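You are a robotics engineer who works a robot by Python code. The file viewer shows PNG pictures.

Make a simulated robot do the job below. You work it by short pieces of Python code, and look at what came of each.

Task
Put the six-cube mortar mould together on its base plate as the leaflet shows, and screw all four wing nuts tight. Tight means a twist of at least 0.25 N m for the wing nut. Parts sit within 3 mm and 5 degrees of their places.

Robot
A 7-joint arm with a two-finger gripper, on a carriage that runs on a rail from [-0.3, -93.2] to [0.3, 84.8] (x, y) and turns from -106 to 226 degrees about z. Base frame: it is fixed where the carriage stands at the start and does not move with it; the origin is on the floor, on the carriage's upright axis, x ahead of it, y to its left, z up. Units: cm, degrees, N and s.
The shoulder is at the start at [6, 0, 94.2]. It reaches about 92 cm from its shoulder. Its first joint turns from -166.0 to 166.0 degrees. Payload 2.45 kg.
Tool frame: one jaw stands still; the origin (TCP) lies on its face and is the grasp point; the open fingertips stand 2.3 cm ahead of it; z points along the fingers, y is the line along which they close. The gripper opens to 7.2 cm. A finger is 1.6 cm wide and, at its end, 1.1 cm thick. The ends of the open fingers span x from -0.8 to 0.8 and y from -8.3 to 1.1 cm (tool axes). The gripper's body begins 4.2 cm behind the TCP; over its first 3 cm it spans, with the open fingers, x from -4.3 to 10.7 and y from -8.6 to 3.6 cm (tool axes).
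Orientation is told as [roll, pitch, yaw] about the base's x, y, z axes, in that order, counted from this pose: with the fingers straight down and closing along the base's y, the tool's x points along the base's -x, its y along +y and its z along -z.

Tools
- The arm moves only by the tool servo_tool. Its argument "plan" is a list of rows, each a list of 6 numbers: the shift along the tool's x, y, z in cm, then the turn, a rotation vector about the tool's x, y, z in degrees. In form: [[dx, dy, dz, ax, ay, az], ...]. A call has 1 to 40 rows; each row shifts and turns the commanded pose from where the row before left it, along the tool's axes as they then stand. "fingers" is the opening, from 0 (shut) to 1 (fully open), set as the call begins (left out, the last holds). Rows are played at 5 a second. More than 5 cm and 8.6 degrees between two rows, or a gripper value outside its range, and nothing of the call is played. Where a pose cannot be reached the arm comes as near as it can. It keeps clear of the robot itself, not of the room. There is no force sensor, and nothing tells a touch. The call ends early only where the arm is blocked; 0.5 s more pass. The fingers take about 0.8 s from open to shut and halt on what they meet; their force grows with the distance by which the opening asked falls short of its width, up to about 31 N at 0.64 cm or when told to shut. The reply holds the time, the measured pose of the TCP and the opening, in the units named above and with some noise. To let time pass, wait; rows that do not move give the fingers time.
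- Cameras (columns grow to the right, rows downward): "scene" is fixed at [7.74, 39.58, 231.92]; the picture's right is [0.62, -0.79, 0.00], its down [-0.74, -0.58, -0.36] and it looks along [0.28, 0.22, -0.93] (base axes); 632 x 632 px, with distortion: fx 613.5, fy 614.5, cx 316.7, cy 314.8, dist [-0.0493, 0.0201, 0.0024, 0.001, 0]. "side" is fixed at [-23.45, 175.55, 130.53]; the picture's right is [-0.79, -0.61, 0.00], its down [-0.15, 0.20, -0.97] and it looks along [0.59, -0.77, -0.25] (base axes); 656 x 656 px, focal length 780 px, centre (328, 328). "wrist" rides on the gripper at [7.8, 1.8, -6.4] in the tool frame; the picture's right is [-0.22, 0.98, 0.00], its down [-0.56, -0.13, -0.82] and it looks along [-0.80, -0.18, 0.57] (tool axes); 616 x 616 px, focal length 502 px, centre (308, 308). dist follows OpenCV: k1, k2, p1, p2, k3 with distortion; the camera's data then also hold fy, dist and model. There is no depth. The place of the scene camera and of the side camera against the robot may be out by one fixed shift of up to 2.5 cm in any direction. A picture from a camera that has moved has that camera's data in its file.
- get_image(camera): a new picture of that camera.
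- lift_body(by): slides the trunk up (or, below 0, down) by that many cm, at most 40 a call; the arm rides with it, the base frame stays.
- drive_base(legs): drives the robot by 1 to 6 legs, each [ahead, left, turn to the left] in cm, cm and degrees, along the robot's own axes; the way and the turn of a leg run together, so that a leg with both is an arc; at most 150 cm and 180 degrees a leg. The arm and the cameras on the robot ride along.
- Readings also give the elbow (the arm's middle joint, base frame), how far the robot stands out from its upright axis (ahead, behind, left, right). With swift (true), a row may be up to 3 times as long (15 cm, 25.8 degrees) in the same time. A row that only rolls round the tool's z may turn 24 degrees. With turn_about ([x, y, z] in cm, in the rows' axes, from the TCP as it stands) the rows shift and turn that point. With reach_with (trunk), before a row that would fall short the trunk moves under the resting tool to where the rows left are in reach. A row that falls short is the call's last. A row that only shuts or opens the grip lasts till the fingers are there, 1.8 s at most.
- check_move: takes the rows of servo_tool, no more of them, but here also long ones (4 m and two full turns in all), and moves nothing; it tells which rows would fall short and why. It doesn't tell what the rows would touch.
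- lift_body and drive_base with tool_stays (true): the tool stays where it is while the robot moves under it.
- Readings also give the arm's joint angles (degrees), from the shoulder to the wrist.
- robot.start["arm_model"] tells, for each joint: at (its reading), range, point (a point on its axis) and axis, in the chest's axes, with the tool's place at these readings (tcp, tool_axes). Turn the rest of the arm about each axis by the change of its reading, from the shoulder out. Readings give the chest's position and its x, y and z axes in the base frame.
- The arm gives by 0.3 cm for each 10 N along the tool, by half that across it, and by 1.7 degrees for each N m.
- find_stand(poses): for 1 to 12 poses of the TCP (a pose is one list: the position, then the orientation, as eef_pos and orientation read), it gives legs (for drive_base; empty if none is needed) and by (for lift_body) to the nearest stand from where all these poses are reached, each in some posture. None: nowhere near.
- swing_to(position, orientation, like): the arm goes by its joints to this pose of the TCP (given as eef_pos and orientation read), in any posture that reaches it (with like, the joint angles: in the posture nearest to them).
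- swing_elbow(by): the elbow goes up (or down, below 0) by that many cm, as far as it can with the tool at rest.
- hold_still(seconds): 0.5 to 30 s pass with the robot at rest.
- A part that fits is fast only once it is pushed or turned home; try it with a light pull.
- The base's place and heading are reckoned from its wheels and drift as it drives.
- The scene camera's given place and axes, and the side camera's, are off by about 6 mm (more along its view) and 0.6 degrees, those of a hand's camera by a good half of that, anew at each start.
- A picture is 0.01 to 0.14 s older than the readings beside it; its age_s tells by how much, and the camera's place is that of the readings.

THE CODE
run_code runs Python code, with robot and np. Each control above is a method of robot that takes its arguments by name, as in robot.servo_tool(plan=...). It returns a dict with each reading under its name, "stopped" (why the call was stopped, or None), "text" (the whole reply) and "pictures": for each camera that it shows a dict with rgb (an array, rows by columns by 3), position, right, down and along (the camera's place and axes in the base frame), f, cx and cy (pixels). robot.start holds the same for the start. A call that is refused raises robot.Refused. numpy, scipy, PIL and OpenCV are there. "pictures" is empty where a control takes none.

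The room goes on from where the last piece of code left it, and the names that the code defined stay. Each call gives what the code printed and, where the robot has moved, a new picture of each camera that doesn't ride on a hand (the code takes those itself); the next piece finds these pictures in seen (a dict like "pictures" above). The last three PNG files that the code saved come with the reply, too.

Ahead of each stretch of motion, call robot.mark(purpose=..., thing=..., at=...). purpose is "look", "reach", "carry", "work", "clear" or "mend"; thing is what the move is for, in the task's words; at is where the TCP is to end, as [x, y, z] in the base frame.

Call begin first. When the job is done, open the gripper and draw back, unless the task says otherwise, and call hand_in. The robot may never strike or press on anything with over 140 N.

Request:
begin()

```text
The code runs in /workdir/runs/start0.
time: 0.0
eef_pos: [24.06, 36.36, 117.44]
orientation: [-0.1, -0.1, 0.0]
finger_gap: 7.23
joint angles: [-73.1, 5.9, -10.6, 88.4, -31.3, 103.6, 30.1]
elbow: [9.05, 7.44, 134.38]
trunk travel left (down, up): [-42.5, 16.5]
robot x, y, heading: [0.31, 0.16, 0.1]
stands out: [30.1, 22.8, 105.9, 114.2]
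chest position: [-0.01, -0.01, 94.21]
chest axes: [[1.0, 0.0, 0.0], [0.0, 1.0, 0.0], [0.0, 0.0, 1.0]]
at 0 s; pictures: scene, side
```

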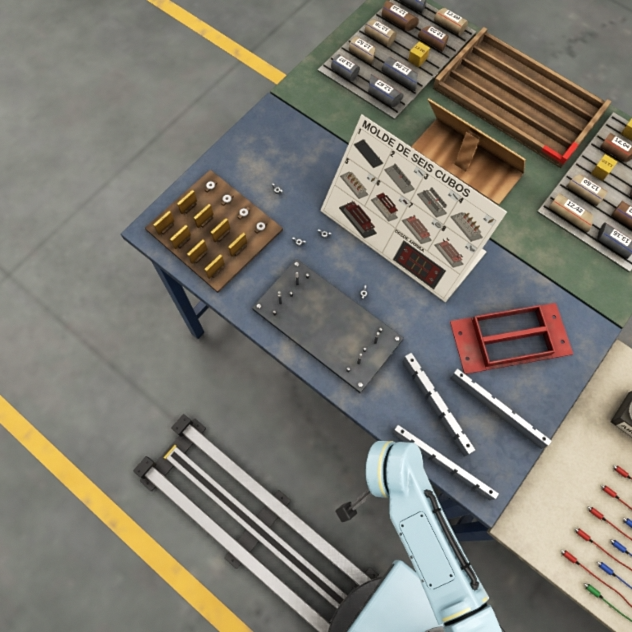

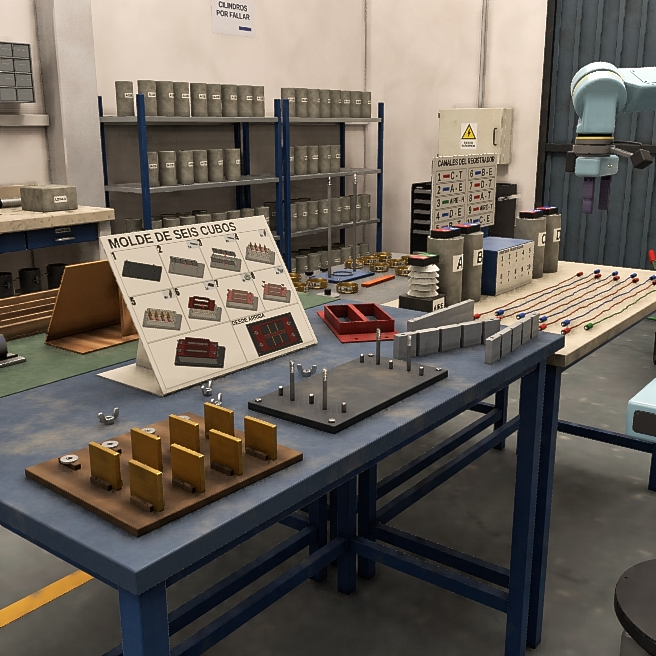

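```python
import json, cv2, numpy as np
from PIL import Image
print(robot.start.keys())
print({k:v for k,v in robot.start.items() if k not in('pictures','text')})
for k,v in robot.start['pictures'].items():
    print(k,{a:b for a,b in v.items() if a!='rgb'})
S0=robot.start['pictures']['scene']; D0=robot.start['pictures']['side']
def crop(p,x0,y0,x1,y1,s,name):
    im=p['rgb'] if isinstance(p,dict) else p
    im=im[y0:y1,x0:x1]
    im=cv2.resize(im,None,fx=s,fy=s,interpolation=cv2.INTER_CUBIC)
    Image.fromarray(im).save(name)
crop(S0,310,100,520,310,5,'a.png')
crop(D0,90,205,330,405,5,'b.png')
w=robot.get_image(camera='wrist')
print({a:b for a,b in w['pictures']['wrist'].items() if a!='rgb'})
Image.fromarray(w['pictures']['wrist']['rgb']).save('c.png')
```

```text
dict_keys(['stopped', 'text', 'time', 'eef_pos', 'orientation', 'finger_gap', 'joint angles', 'elbow', 'trunk travel left (down, up)', 'robot x, y, heading', 'stands out', 'chest position', 'chest axes', 'pictures', 'arm_model'])
{'stopped': None, 'time': 0.0, 'eef_pos': [24.06, 36.36, 117.44], 'orientation': [-0.1, -0.1, 0.0], 'finger_gap': 7.23, 'joint angles': [-73.1, 5.9, -10.6, 88.4, -31.3, 103.6, 30.1], 'elbow': [9.05, 7.44, 134.38], 'trunk travel left (down, up)': [-42.5, 16.5], 'robot x, y, heading': [0.31, 0.16, 0.1], 'stands out': [30.1, 22.8, 105.9, 114.2], 'chest position': [-0.01, -0.01, 94.21], 'chest axes': [[1.0, 0.0, 0.0], [0.0, 1.0, 0.0], [0.0, 0.0, 1.0]], 'arm_model': {'at': [-73.1, 5.95, -10.57, 88.36, -31.34, 103.62, 30.05], 'range': [[-164.0, 164.0], [-84.0, 118.0], [-147.0, 147.0], [2.0, 147.0], [-164.0, 164.0], [-164.0, 164.0], [-172.0, 172.0]], 'point': [[6.0, 0.0, -16.84], [6.0, 0.0, 0.0], [6.37, 1.21, 12.11], [8.98, 7.4, 39.98], [13.83, 16.86, 43.04], [23.98, 36.36, 41.42], [23.97,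 36.36, 34.42]], 'axis': [[0.0, 0.0, -1.0], [-0.9568, 0.2908, 0.0], [0.0301, 0.0992, 0.9946], [-0.8875, 0.4605, -0.019], [0.4605, 0.8846, -0.0734], [-0.4336, 0.7497, -0.4999], [-0.0002, 0.0003, -1.0]], 'slides': [False, False, False, False, False, False, False], 'tcp': [23.97, 36.36, 23.26], 'tool_axes': [[-1.0, 0.0001, 0.0002], [0.0001, 1.0, 0.0003], [-0.0002, 0.0003, -1.0]]}}
scene {'position': array([  7.74,  39.58, 231.92]), 'right': array([ 0.6169, -0.787 ,  0.    ]), 'down': array([-0.7351, -0.5763, -0.357 ]), 'along': array([ 0.281 ,  0.2203, -0.9341]), 'f': 613.5, 'cx': 316.7, 'cy': 314.8, 'fy': 614.5, 'dist': array([-0.0493,  0.0201,  0.0024,  0.001 ,  0.    ]), 'model': 'radial', 'age_s': 0.118}
wrist {'position': array([ 16.14,  38.11, 123.98]), 'right': array([2.171e-01, 9.761e-01, 7.000e-04]), 'down': array([ 0.5593, -0.1249,  0.8195]), 'along': array([ 0.8   , -0.1776, -0.5731]), 'f': 501.5, 'cx': 308.0, 'cy': 308.0, 'age_s': 0.034}
side {'position': array([-23.45, 175.55, 130.53]), 'right': array([-0.7919, -0.6106,  0.    ]), 'down': array([-0.1545,  0.2004, -0.9674]), 'along': array([ 0.5907, -0.7661, -0.2531]), 'f': 780.3, 'cx': 328.0, 'cy': 328.0, 'age_s': 0.097}
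{'position': array([ 16.14,  38.11, 123.98]), 'right': array([2.171e-01, 9.761e-01, 7.000e-04]), 'down': array([ 0.5593, -0.1249,  0.8195]), 'along': array([ 0.8   , -0.1776, -0.5731]), 'f': 501.5, 'cx': 308.0, 'cy': 308.0, 'age_s': 0.034}
at 0 s; pictures: a.png, b.png, c.png
```

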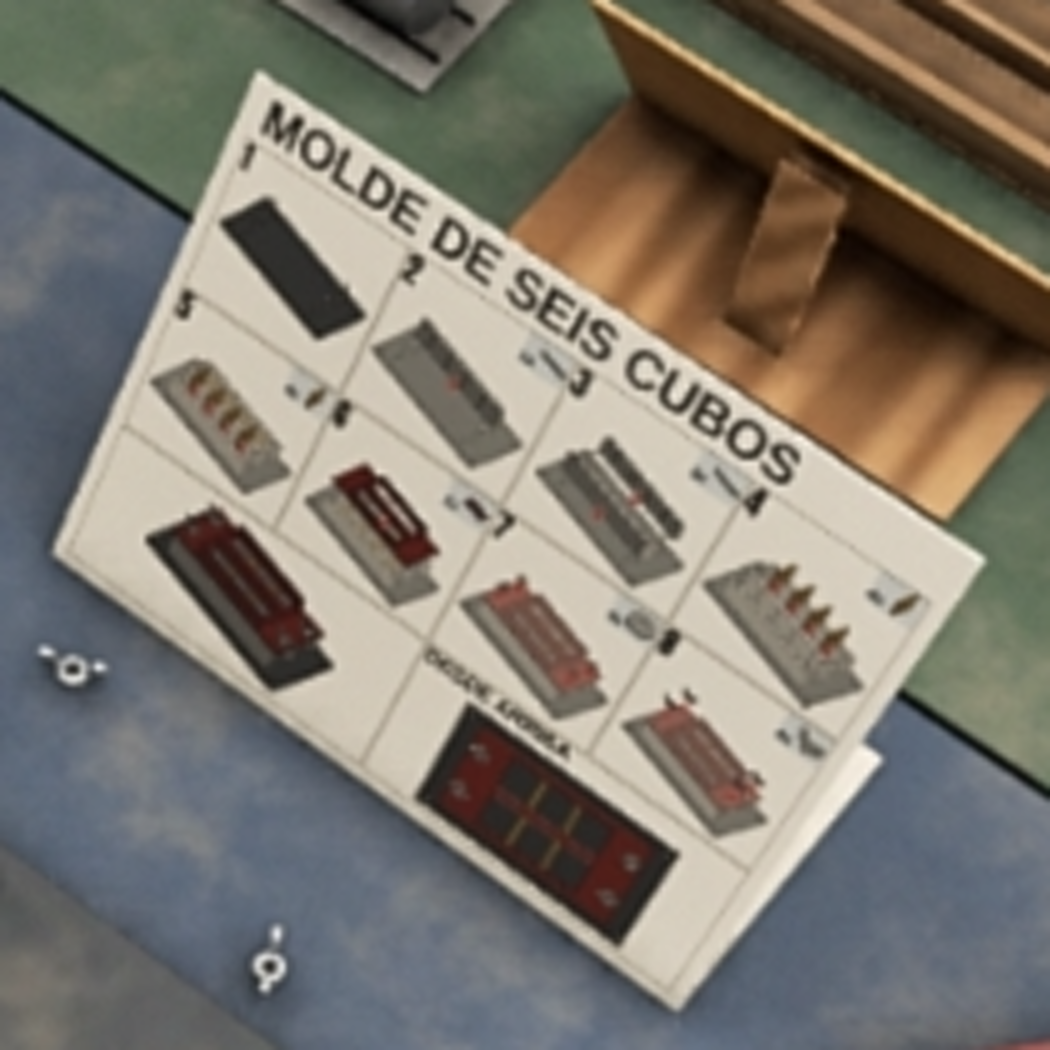

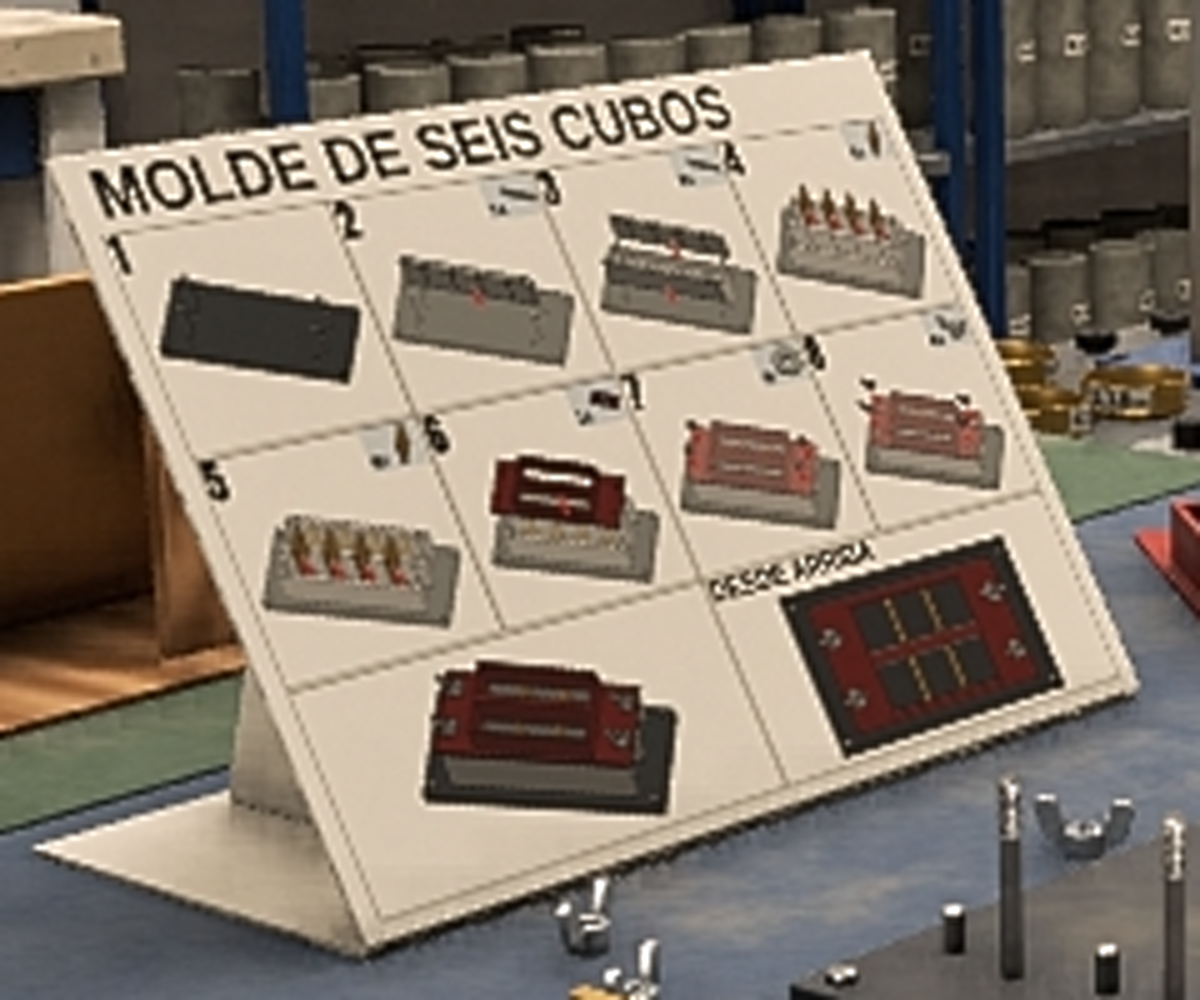

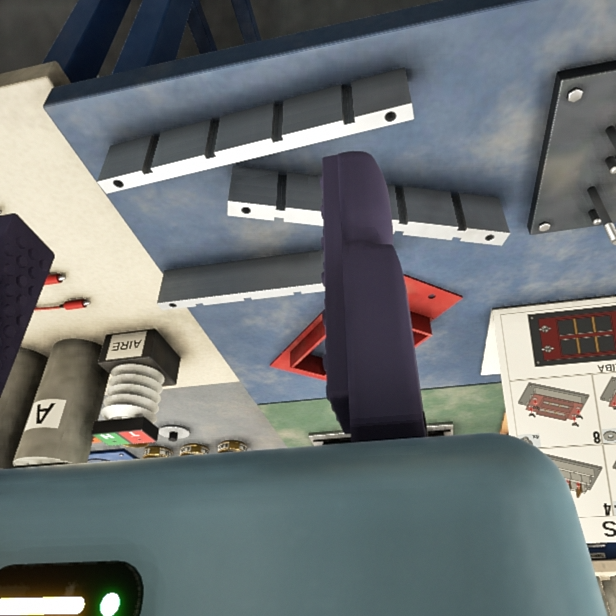

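```python
W0=w['pictures']['wrist']
crop(S0,130,150,350,320,5,'a.png')
crop(S0,240,250,430,400,6,'b.png')
crop(S0,380,290,590,510,5,'c.png')
```

```text
at 0 s; pictures: a.png, b.png, c.png
```

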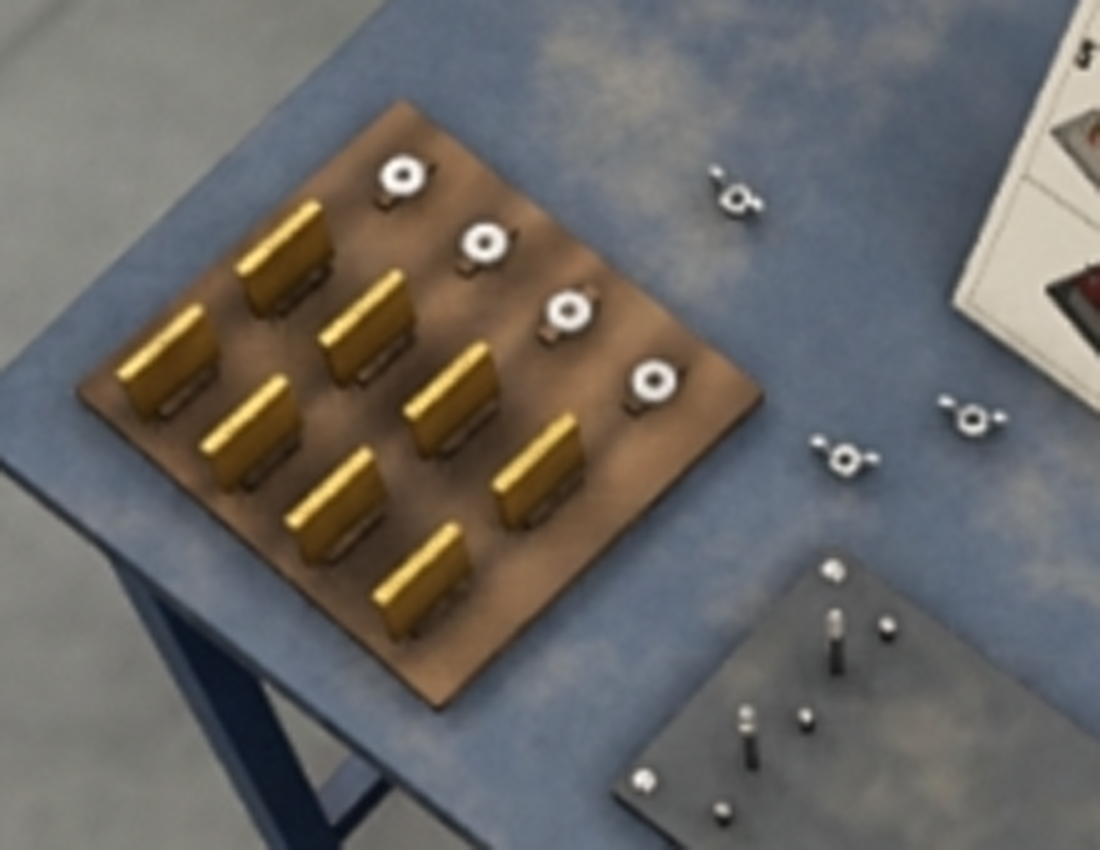

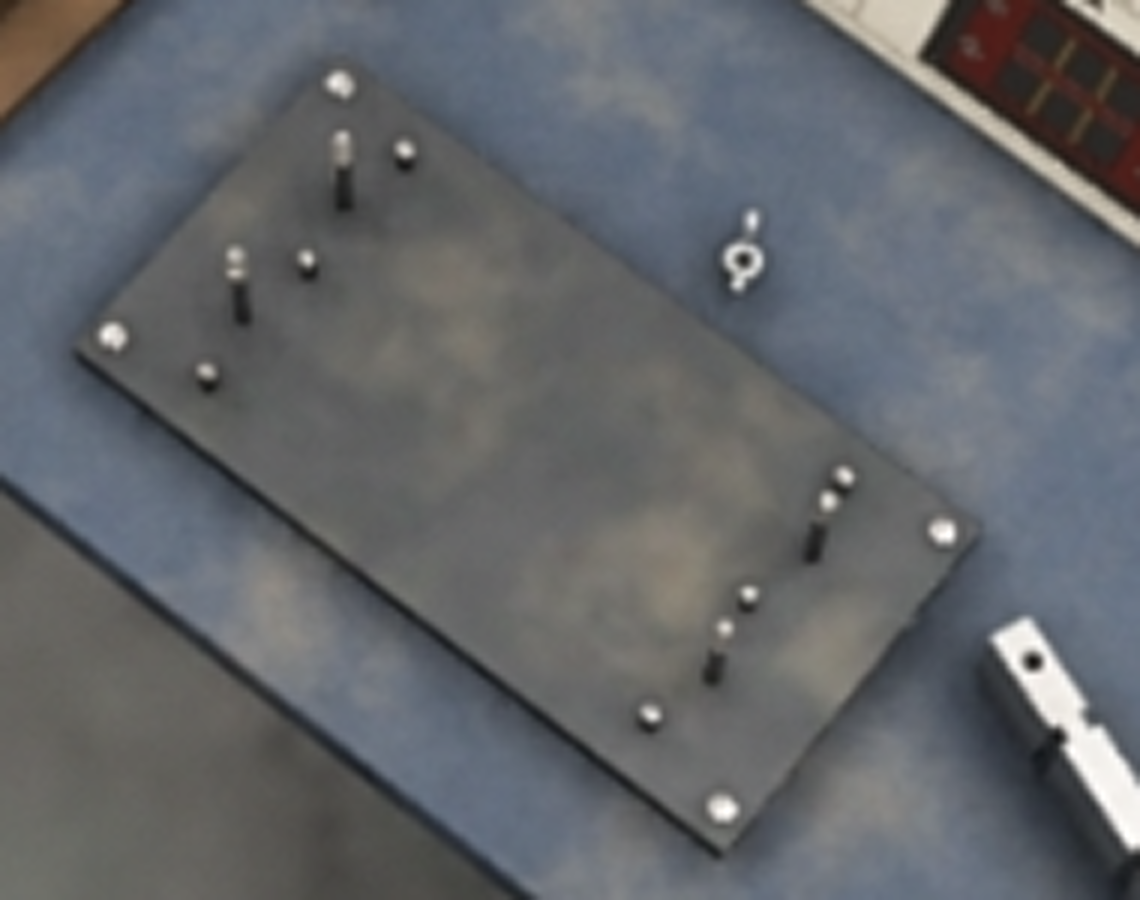

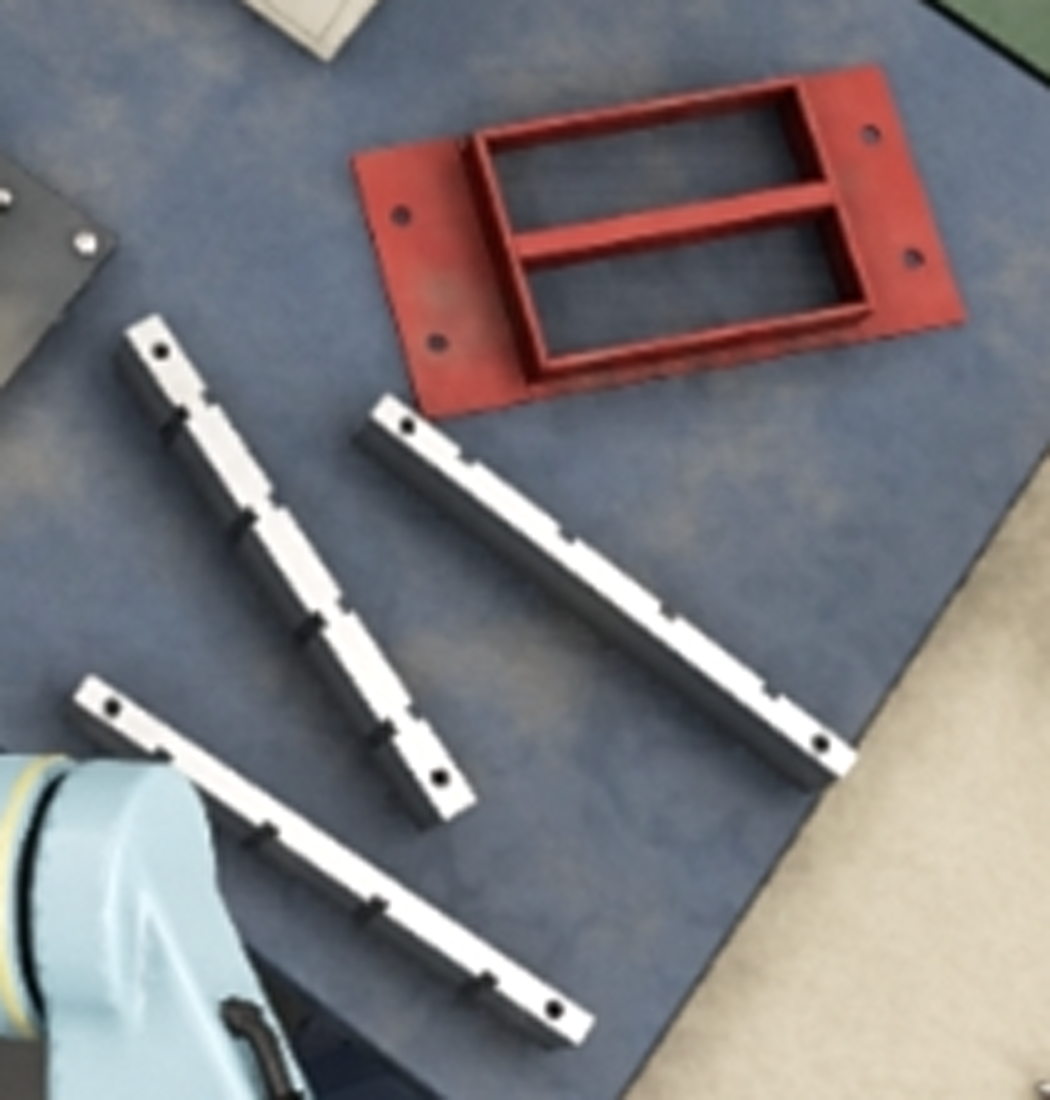

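```python
crop(D0,15,375,315,545,4,'a.png')
crop(D0,235,315,465,440,5,'b.png')
crop(D0,305,285,565,385,5,'c.png')
```

```text
at 0 s; pictures: a.png, b.png, c.png
```

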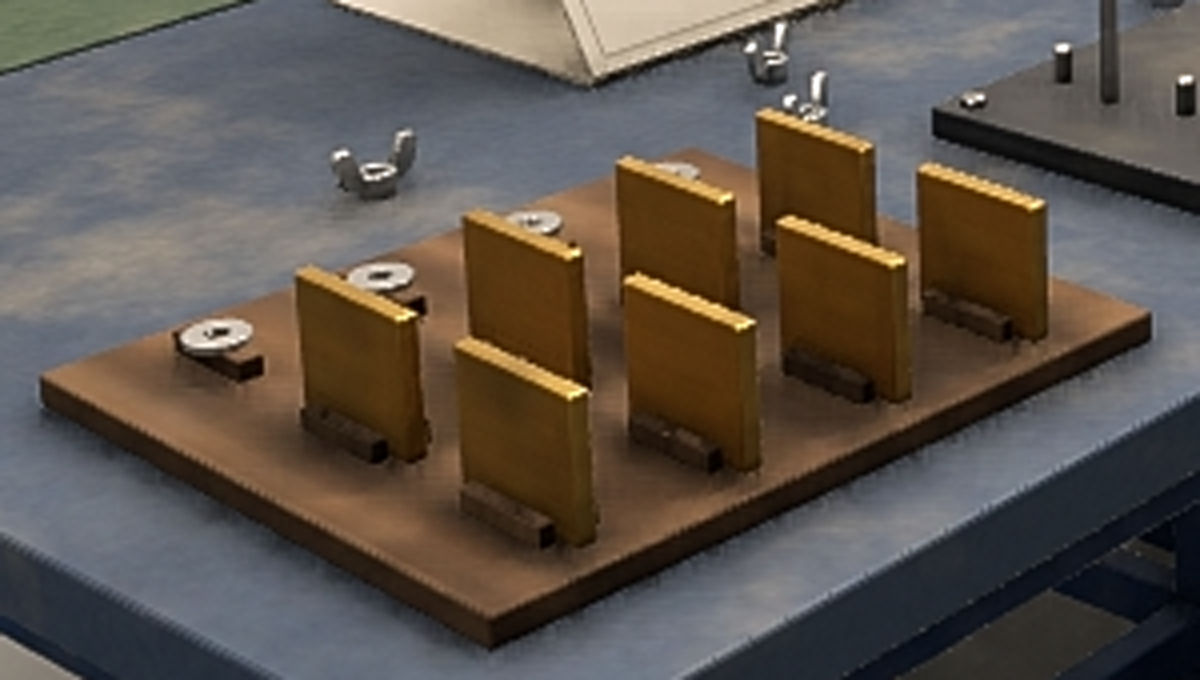

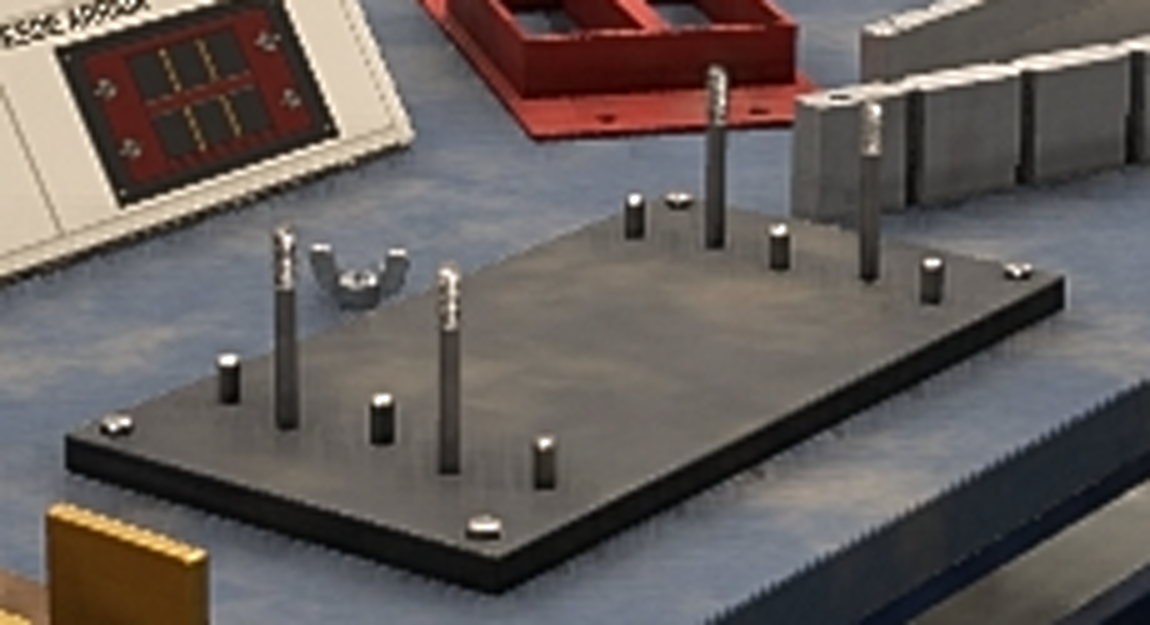

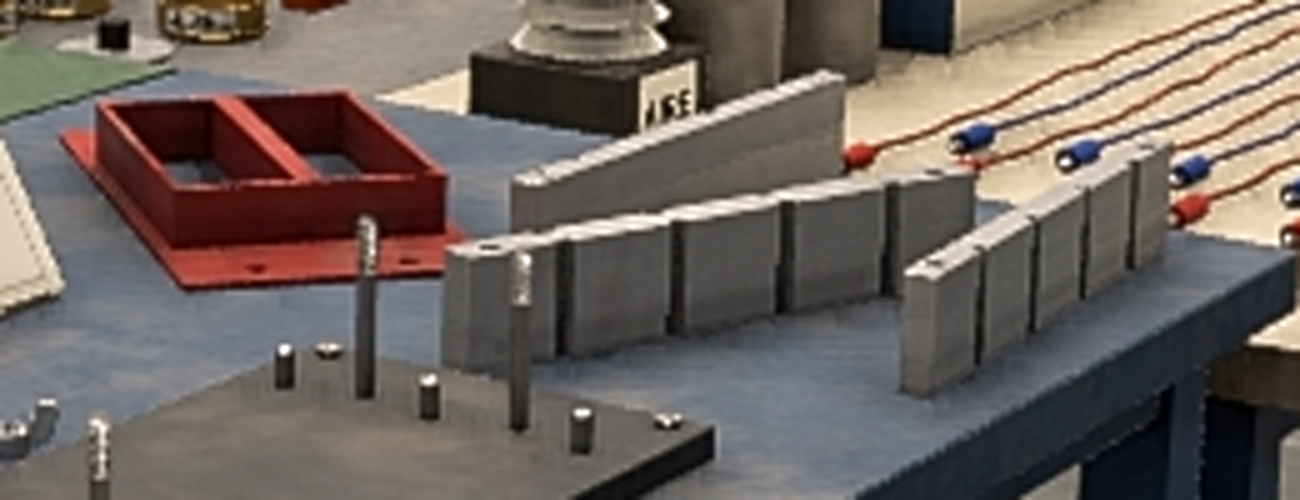

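```python
from scipy.spatial.transform import Rotation as Rot
from scipy.optimize import least_squares
np.set_printoptions(precision=3,suppress=True,linewidth=150)
def camR(p): return np.array([p['right'],p['down'],p['along']],float)
def KD(p):
    K=np.array([[p['f'],0,p['cx']],[0,p.get('fy',p['f']),p['cy']],[0,0,1.]])
    d=np.array(p.get('dist',np.zeros(5)),float)
    return K,d
def ray(p,uv):
    K,d=KD(p)
    n=cv2.undistortPoints(np.array(uv,float).reshape(-1,1,2),K,d).reshape(2)
    v=camR(p).T@np.array([n[0],n[1],1.])
    return np.array(p['position'],float),v/np.linalg.norm(v)
def proj(p,X):
    K,d=KD(p); X=np.array(X,float).reshape(-1,3)
    c=(X-np.array(p['position']))@camR(p).T
    o,_=cv2.projectPoints(c,np.zeros(3),np.zeros(3),K,d)
    return o.reshape(-1,2)
def onz(p,uv,z):
    o,v=ray(p,uv); return o+v*(z-o[2])/v[2]
def tri(obs):
    A=np.zeros((3,3));b=np.zeros(3);rs=[ray(p,uv) for p,uv in obs]
    for o,v in rs:
        M=np.eye(3)-np.outer(v,v);A+=M;b+=M@o
    X=np.linalg.solve(A,b)
    return X,[round(float(np.linalg.norm(np.cross(X-o,v))),2) for o,v in rs]
def un(x,y,x0,y0,s): return (x0+(x+.5)/s-.5,y0+(y+.5)/s-.5)
sb=lambda x,y:un(x,y,240,250,6); db=lambda x,y:un(x,y,235,315,5)
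sa=lambda x,y:un(x,y,130,150,5); da=lambda x,y:un(x,y,15,375,4)
sc=lambda x,y:un(x,y,380,290,5); dc=lambda x,y:un(x,y,305,285,5)
pts={'screw far+y':(sb(340,84),db(117,424)),'screw near+y':(sb(112,336),db(484,525)),'screw far-y':(sb(942,531),db(678,199)),'screw near-y':(sb(722,807),db(1018,270)),
'pin far+':(sb(404,150),db(229,358)),'pin mid+':(sb(306,259),db(382,398)),'pin near+':(sb(206,372),db(544,440)),
'pin far-':(sb(845,476),db(635,198)),'pin mid-':(sb(749,594),db(779,228)),'pin near-':(sb(650,714),db(932,261)),
'stud far+ top':(sb(342,138),db(285,230)),'stud near+ top':(sb(235,254),db(449,269)),'stud far- top':(sb(829,499),db(716,68)),'stud near- top':(sb(724,627),db(873,104)),
'stud far+ bot':(sb(344,205),db(287,426)),'stud near+ bot':(sb(242,319),db(449,470)),'stud far- bot':(sb(814,555),db(715,245)),'stud near- bot':(sb(713,678),db(869,277)),
'washer1':(sa(402,175),da(217,334)),'washer2':(sa(484,243),da(381,274)),'washer3':(sa(568,311),da(533,221)),
'nut1':(sa(736,199),da(376,172)),'nut4':(sb(743,260),db(358,277)),
'midbar h+':(sc(160,351),dc(490,247)),'nearbar h+':(sc(112,707),dc(936,262)),'frame hole':(sc(401,215),dc(256,268)),'frame hole2':(sc(437,343),dc(408,261))}
for k,(a,b) in pts.items(): print(k,*tri([(S0,a),(D0,b)]))
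crop(W0,80,50,380,330,4,'a.png'); crop(W0,370,50,616,330,4,'b.png'); crop(W0,470,290,616,530,5,'c.png')
```

```text
screw far+y [59.39  86.875 86.812] [0.02, 0.02]
screw near+y [44.144 87.028 86.976] [0.01, 0.01]
screw far-y [59.129 54.435 86.782] [0.32, 0.32]
screw near-y [43.937 54.557 86.893] [0.25, 0.25]
pin far+ [58.284 82.397 88.066] [0.12, 0.12]
pin mid+ [51.696 82.477 88.119] [0.08, 0.08]
pin near+ [45.112 82.535 88.165] [0.09, 0.09]
pin far- [58.12  58.858 88.06 ] [0.29, 0.29]
pin mid- [51.532 58.934 88.122] [0.3, 0.3]
pin near- [44.935 59.037 88.157] [0.27, 0.27]
stud far+ top [55.212 83.147 93.329] [0.04, 0.04]
stud near+ top [48.399 83.289 93.377] [0.0, 0.0]
stud far- top [55.048 58.065 93.498] [0.29, 0.29]
stud near- top [48.186 58.166 93.3  ] [0.21, 0.21]
stud far+ bot [55.123 83.221 86.614] [0.08, 0.08]
stud near+ bot [48.302 83.31  86.667] [0.08, 0.08]
stud far- bot [55.009 58.013 86.583] [0.28, 0.28]
stud near- bot [48.123 58.121 86.697] [0.27, 0.27]
washer1 [ 63.102 120.365  87.398] [0.22, 0.22]
washer2 [ 62.661 113.952  87.46 ] [0.14, 0.14]
washer3 [ 62.248 107.547  87.478] [0.13, 0.13]
nut1 [ 74.023 105.606  85.96 ] [0.06, 0.06]
nut4 [64.02  68.345 86.162] [0.27, 0.27]
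midbar h+ [55.741 48.059 90.103] [0.37, 0.37]
nearbar h+ [40.339 39.976 90.323] [0.42, 0.42]
frame hole [70.771 42.844 85.53 ] [0.44, 0.44]
frame hole2 [66.273 37.706 85.483] [0.46, 0.46]
at 0 s; pictures: a.png, b.png, c.png
```

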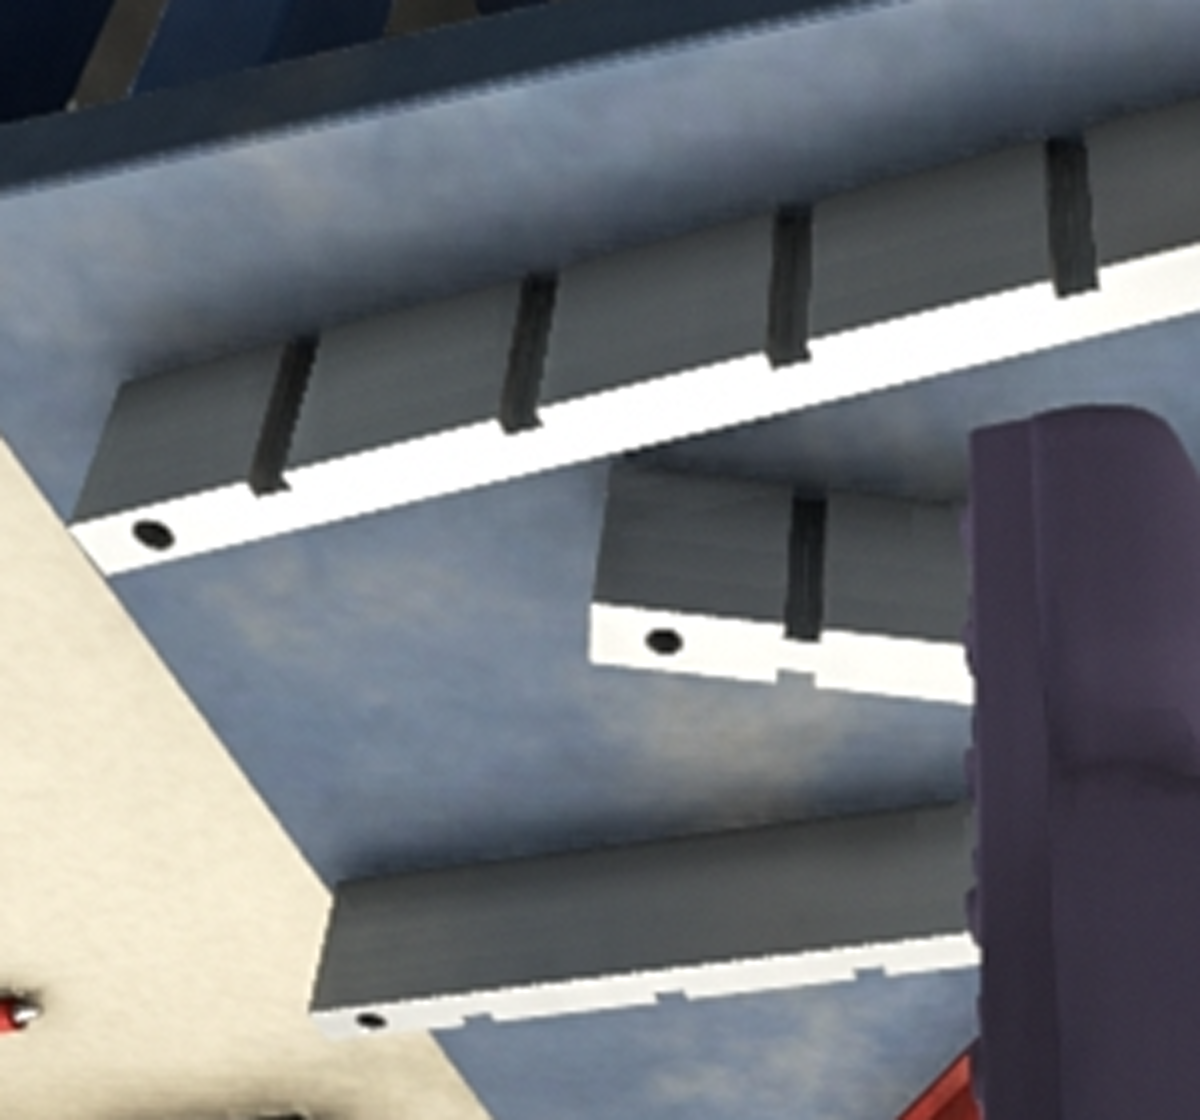

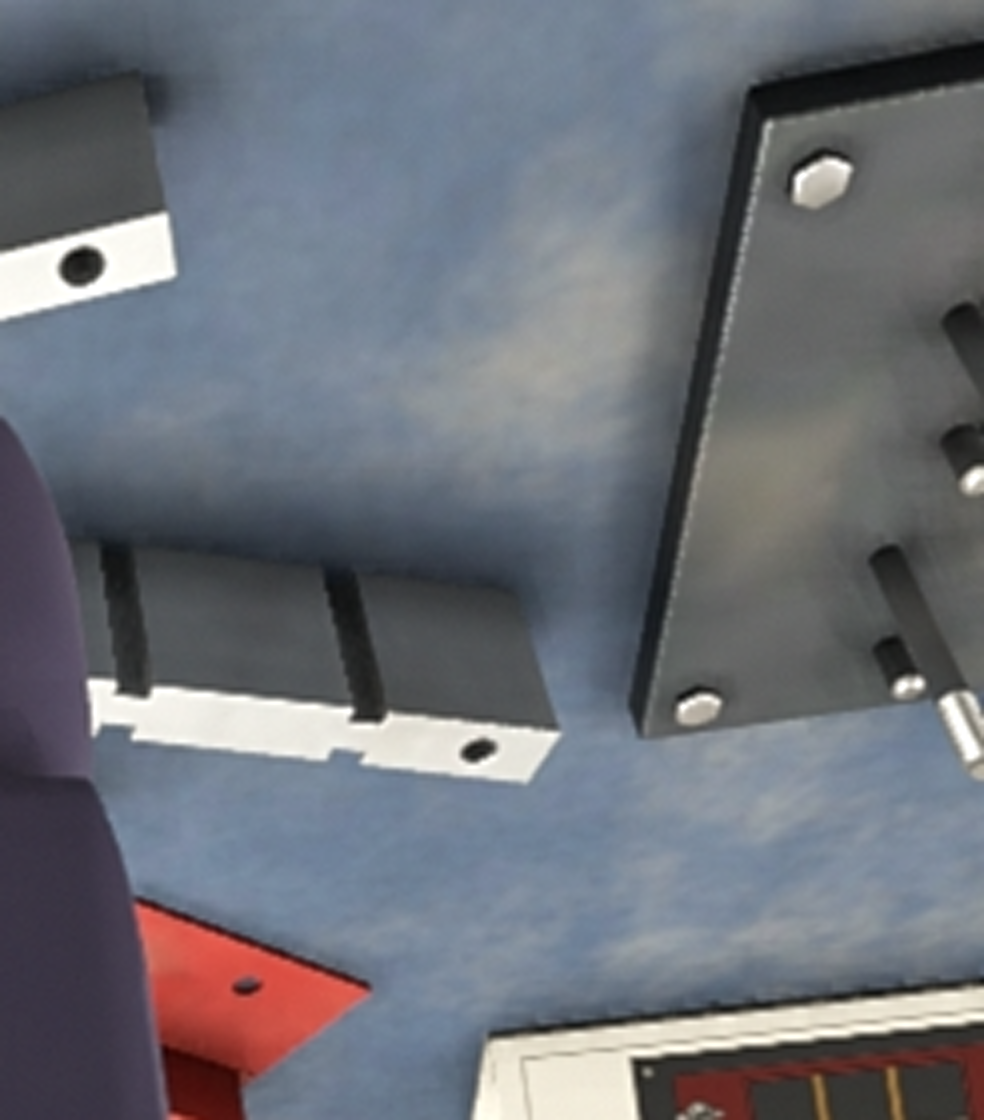

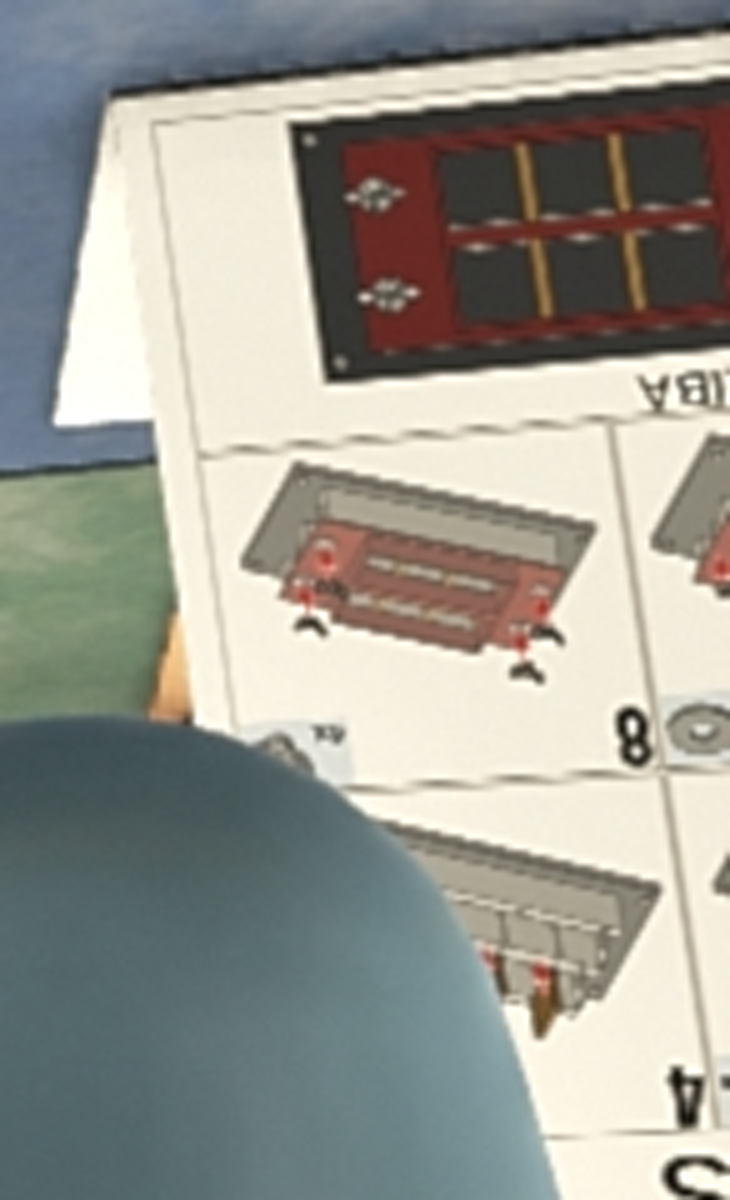

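```python
import time
R0=np.diag([-1.,1,-1])
def Rtool(o): return Rot.from_euler('xyz',o,degrees=True).as_matrix()@R0
t=time.time()
rs=[robot.get_image(camera='wrist') for i in range(12)]
print(time.time()-t, rs[0].keys()); print(rs[0]['text'])
for r in rs:
    p=r['pictures']['wrist']
    print(r.get('time'),r.get('eef_pos'),r.get('orientation'),r.get('finger_gap'),p['position'],p['along'],p['right'])
ims=np.array([r['pictures']['wrist']['rgb'] for r in rs],float)
print(ims.std(0).mean())
```

```text
5.234790325164795 dict_keys(['stopped', 'text', 'taken', 'pictures'])
taken
None None None None [ 16.14  38.11 123.98] [ 0.8   -0.178 -0.573] [0.217 0.976 0.001]
None None None None [ 16.14  38.11 123.98] [ 0.8   -0.178 -0.573] [0.217 0.976 0.001]
None None None None [ 16.14  38.11 123.98] [ 0.8   -0.178 -0.573] [0.217 0.976 0.001]
None None None None [ 16.14  38.11 123.98] [ 0.8   -0.178 -0.573] [0.217 0.976 0.001]
None None None None [ 16.14  38.11 123.98] [ 0.8   -0.178 -0.573] [0.217 0.976 0.001]
None None None None [ 16.14  38.11 123.98] [ 0.8   -0.178 -0.573] [0.217 0.976 0.001]
None None None None [ 16.14  38.11 123.98] [ 0.8   -0.178 -0.573] [0.217 0.976 0.001]
None None None None [ 16.14  38.11 123.98] [ 0.8   -0.178 -0.573] [0.217 0.976 0.001]
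None None None None [ 16.14  38.11 123.98] [ 0.8   -0.178 -0.573] [0.217 0.976 0.001]
None None None None [ 16.14  38.11 123.98] [ 0.8   -0.178 -0.573] [0.217 0.976 0.001]
None None None None [ 16.14  38.11 123.98] [ 0.8   -0.178 -0.573] [0.217 0.976 0.001]
None None None None [ 16.14  38.11 123.98] [ 0.8   -0.178 -0.573] [0.217 0.976 0.001]
4.522612270470319
at 0 s; pictures: none, as the robot has not moved
```

```python
def snap(cam='wrist',n=8):
    rs=[robot.get_image(camera=cam)['pictures'][cam] for i in range(n)]
    p=dict(rs[-1]); f=np.mean([r['rgb'] for r in rs],0)
    p['f32']=f.astype(np.float32); p['rgb']=np.clip(f+.5,0,255).astype(np.uint8)
    return p
W0=snap('wrist',12); S0=snap('scene',12); D0=snap('side',12)
def zoom(p,c,r,s,gam=1.0):
    x0=int(round(c[0]))-r; y0=int(round(c[1]))-r
    im=cv2.copyMakeBorder(p['rgb'],200,200,200,200,cv2.BORDER_CONSTANT)[y0+200:y0+200+2*r,x0+200:x0+200+2*r]
    im=(255*(im/255.)**gam).astype(np.uint8)
    return cv2.resize(im,None,fx=s,fy=s,interpolation=cv2.INTER_CUBIC)
def tile(ims,nc,name):
    while len(ims)%nc: ims=ims+[np.zeros_like(ims[0])]
    Image.fromarray(np.vstack([np.hstack(ims[i:i+nc]) for i in range(0,len(ims),nc)])).save(name)
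tile([zoom(D0,c,16,12) for c in [(108,416),(207,389),(306,370),(69,459),(292,368),(324,376)]],3,'a.png')
tile([zoom(S0,c,12,16) for c in [(277,189),(324,233),(299,241),(363,293),(210,185),(243,212)]],3,'b.png')
Image.fromarray(cv2.resize((255*(W0['rgb']/255.)**.6).astype(np.uint8),None,fx=2,fy=2,interpolation=cv2.INTER_CUBIC)).save('c.png')
```

```text
at 0 s; pictures: a.png, b.png, c.png
```

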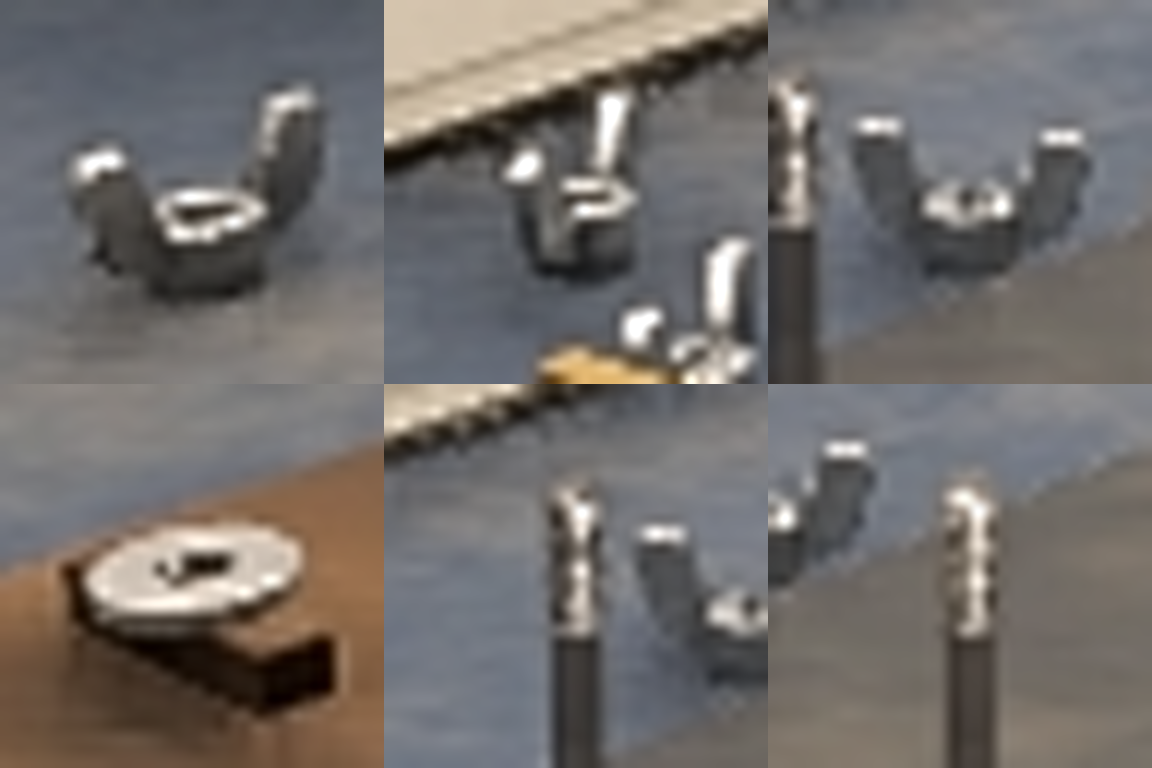

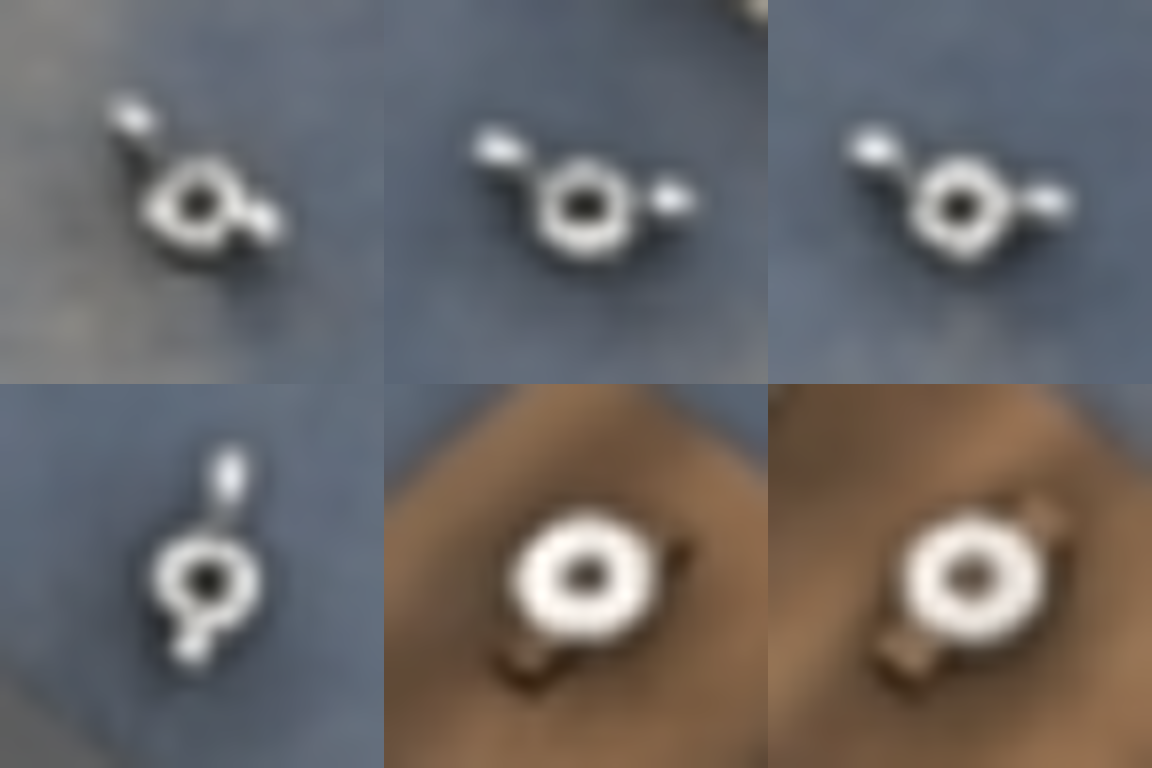

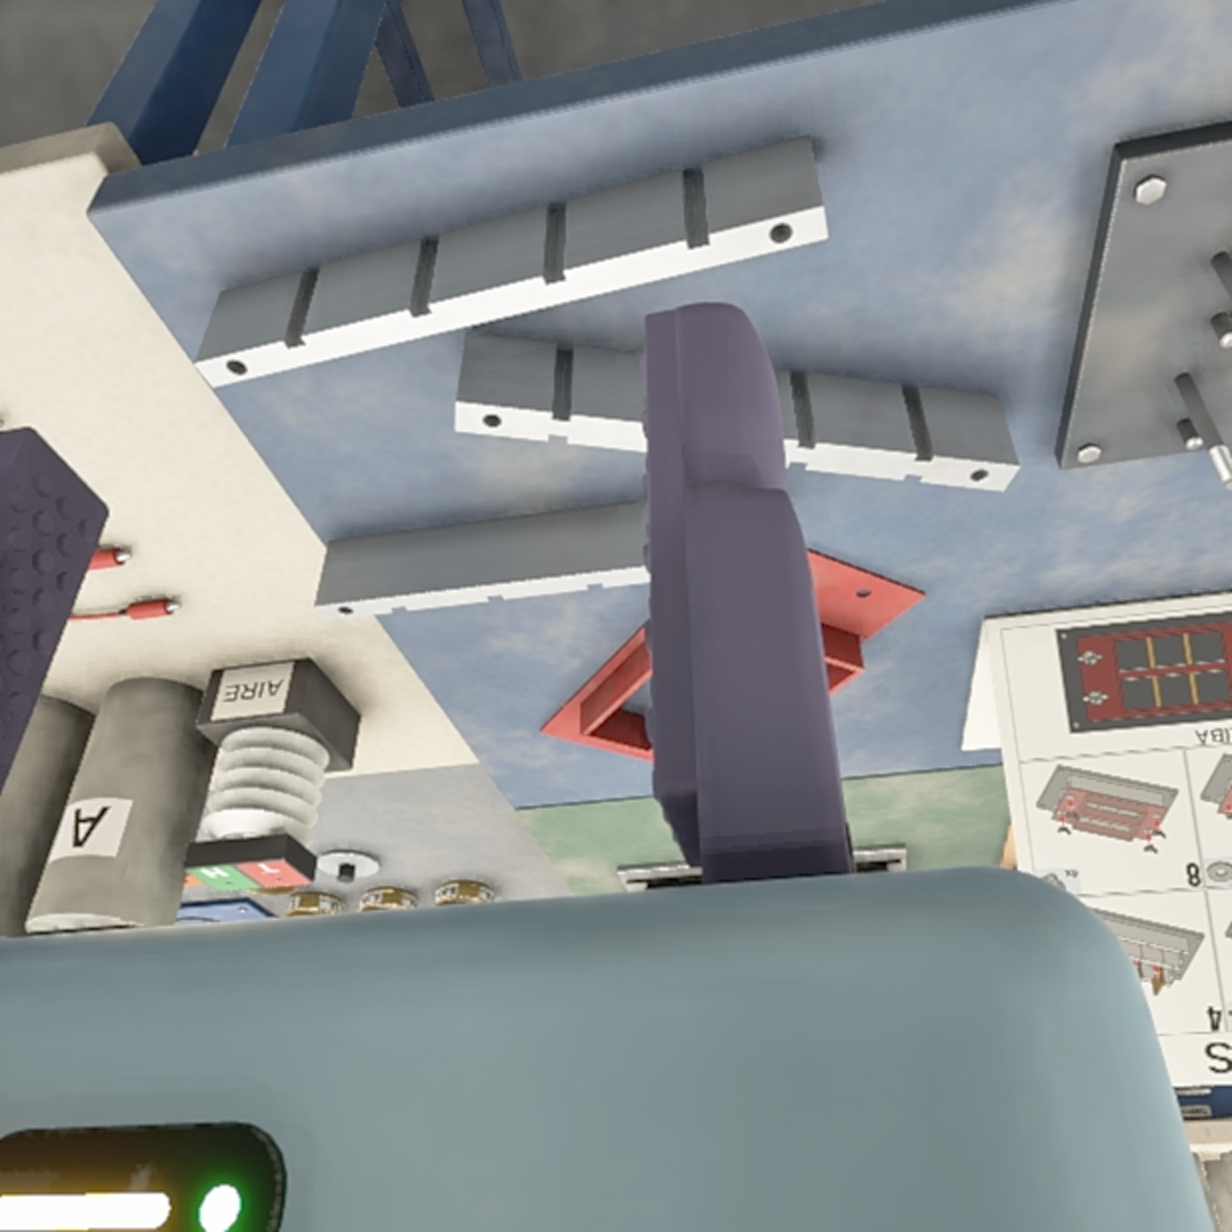

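```python
wa=lambda x,y:un(x,y,80,50,4); wb=lambda x,y:un(x,y,370,50,4); w2=lambda x,y:un(x,y,0,0,2)
OBS={k:[('S',a),('D',b)] for k,(a,b) in pts.items()}
OBS['screw near-y'].append(('W0',wb(821,180))); OBS['screw far-y'].append(('W0',wb(699,706)))
OBS['pin far-'].append(('W0',wb(908,685))); OBS['pin mid-'].append(('W0',wb(973,479)))
OBS['stud far- bot'].append(('W0',wb(886,558))); OBS['stud near- bot'].append(('W0',wb(962,318)))
OBS['midbar h+'].append(('W0',wb(478,750))); OBS['nearbar h+'].append(('W0',wb(82,266)))
OBS['frame hole'].append(('W0',wb(246,986)))
OBS['midbar h-']=[('S',sc(440,777)),('W0',wa(664,641))]
OBS['nearbar h-']=[('S',sc(554,1009)),('W0',wa(153,535))]
OBS['farbar h-']=[('S',sc(821,743)),('W0',wa(371,1021))]
def adj(p,d):
    q=dict(p); R=camR(p); R2=Rot.from_rotvec(np.radians(d[3:6])).as_matrix().T@R
    q['position']=np.array(p['position'])+R.T@d[:3]; q['right'],q['down'],q['along']=R2
    return q
names=list(OBS); C={'S':S0,'D':D0,'W0':W0}
X0=np.array([tri([(C[c],uv) for c,uv in OBS[k]])[0] for k in names])
def cams(x):
    sh=x[18:21]
    s=adj(S0,x[0:6]); d=adj(D0,x[6:12]); s['position']=s['position']+sh; d['position']=d['position']+sh
    return {'S':s,'D':d,'W0':adj(W0,x[12:18])}
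def res(x):
    c=cams(x); X=x[21:].reshape(-1,3); r=[]
    for k,P in zip(names,X):
        for cn,uv in OBS[k]: r+=list((proj(c[cn],P)[0]-uv)/0.3)
    r+=list(x[:6]/[.5,.5,1,.4,.4,.4])+list(x[6:12]/[.5,.5,1,.4,.4,.4])+list(x[12:18]/[.3,.3,.4,.3,.3,.3])+list(x[18:21]/1.2)
    g=dict(zip(names,X))
    for grp in (['screw far+y','screw near+y','screw far-y','screw near-y'],['pin far+','pin mid+','pin near+','pin far-','pin mid-','pin near-'],['midbar h+','midbar h-','nearbar h+','nearbar h-','farbar h-'],['washer1','washer2','washer3']):
        z=np.array([g[k][2] for k in grp]); r+=list((z-z.mean())/0.03)
    return np.array(r)
o=least_squares(res,np.r_[np.zeros(21),X0.ravel()])
print(o.x[:21],np.sqrt(np.mean(o.fun**2)))
C1=cams(o.x); G=dict(zip(names,o.x[21:].reshape(-1,3)))
for k in names: print(k,G[k])
zb=G['midbar h+'][2]
print('farbar h+',onz(C1['S'],sc(407,426),zb))
for a in [(401,215),(437,343),(871,134),(913,258)]: print('frame',onz(C1['S'],sc(*a),G['frame hole'][2]))
for a in [(256,71),(986,560),(681,1011),(53,551)]: pass
la=lambda x,y:un(x,y,310,100,5); lb=lambda x,y:un(x,y,90,205,5)
for a,b in [((258,69),(47,160)),((986,560),(868,50)),((681,1011),(1140,690)),((53,551),(368,955))]: print('leaflet',tri([(C1['S'],la(*a)),(C1['D'],lb(*b))]))
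```

```text
[-0.04   0.211  0.046 -0.027  0.126 -0.62  -0.105 -0.09  -0.141  0.042  0.33   0.206  0.013  0.017  0.053  0.111 -0.042 -0.036 -0.578 -0.087  0.058] 0.4105061377346966
screw far+y [58.49  86.315 87.071]
screw near+y [43.348 86.368 87.079]
screw far-y [58.34  53.854 87.077]
screw near-y [43.196 53.874 87.073]
pin far+ [57.434 81.829 88.305]
pin mid+ [50.875 81.867 88.304]
pin near+ [44.328 81.888 88.302]
pin far- [57.304 58.276 88.305]
pin mid- [50.784 58.179 88.283]
pin near- [44.193 58.35  88.305]
stud far+ top [54.323 82.572 93.566]
stud near+ top [47.539 82.667 93.557]
stud far- top [54.231 57.474 93.772]
stud near- top [47.386 57.521 93.515]
stud far+ bot [54.281 82.633 86.831]
stud near+ bot [47.503 82.682 86.827]
stud far- bot [54.182 57.498 86.906]
stud near- bot [47.352 57.517 86.936]
washer1 [ 61.995 119.866  87.696]
washer2 [ 61.654 113.438  87.713]
washer3 [ 61.263 107.013  87.714]
nut1 [ 72.94  105.123  86.324]
nut4 [63.178 67.801 86.474]
midbar h+ [54.963 47.449 90.413]
nearbar h+ [39.615 39.23  90.424]
frame hole [69.969 42.267 85.882]
frame hole2 [65.487 37.147 85.828]
midbar h- [46.424 25.557 90.417]
nearbar h- [41.072 15.813 90.419]
farbar h- [58.802 12.578 90.42 ]
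farbar h+ [59.315 36.062 90.413]
frame [69.962 42.332 85.882]
frame [65.478 37.161 85.882]
frame [88.848 25.847 85.882]
frame [84.384 20.721 85.882]
leaflet (array([ 90.495,  91.498, 111.827]), [0.07, 0.07])
leaflet (array([ 89.491,  49.571, 111.924]), [0.0, 0.0])
leaflet (array([74.652, 49.816, 85.828]), [0.06, 0.06])
leaflet (array([75.563, 91.887, 85.709]), [0.14, 0.14])
at 0 s; pictures: none, as the robot has not moved
```

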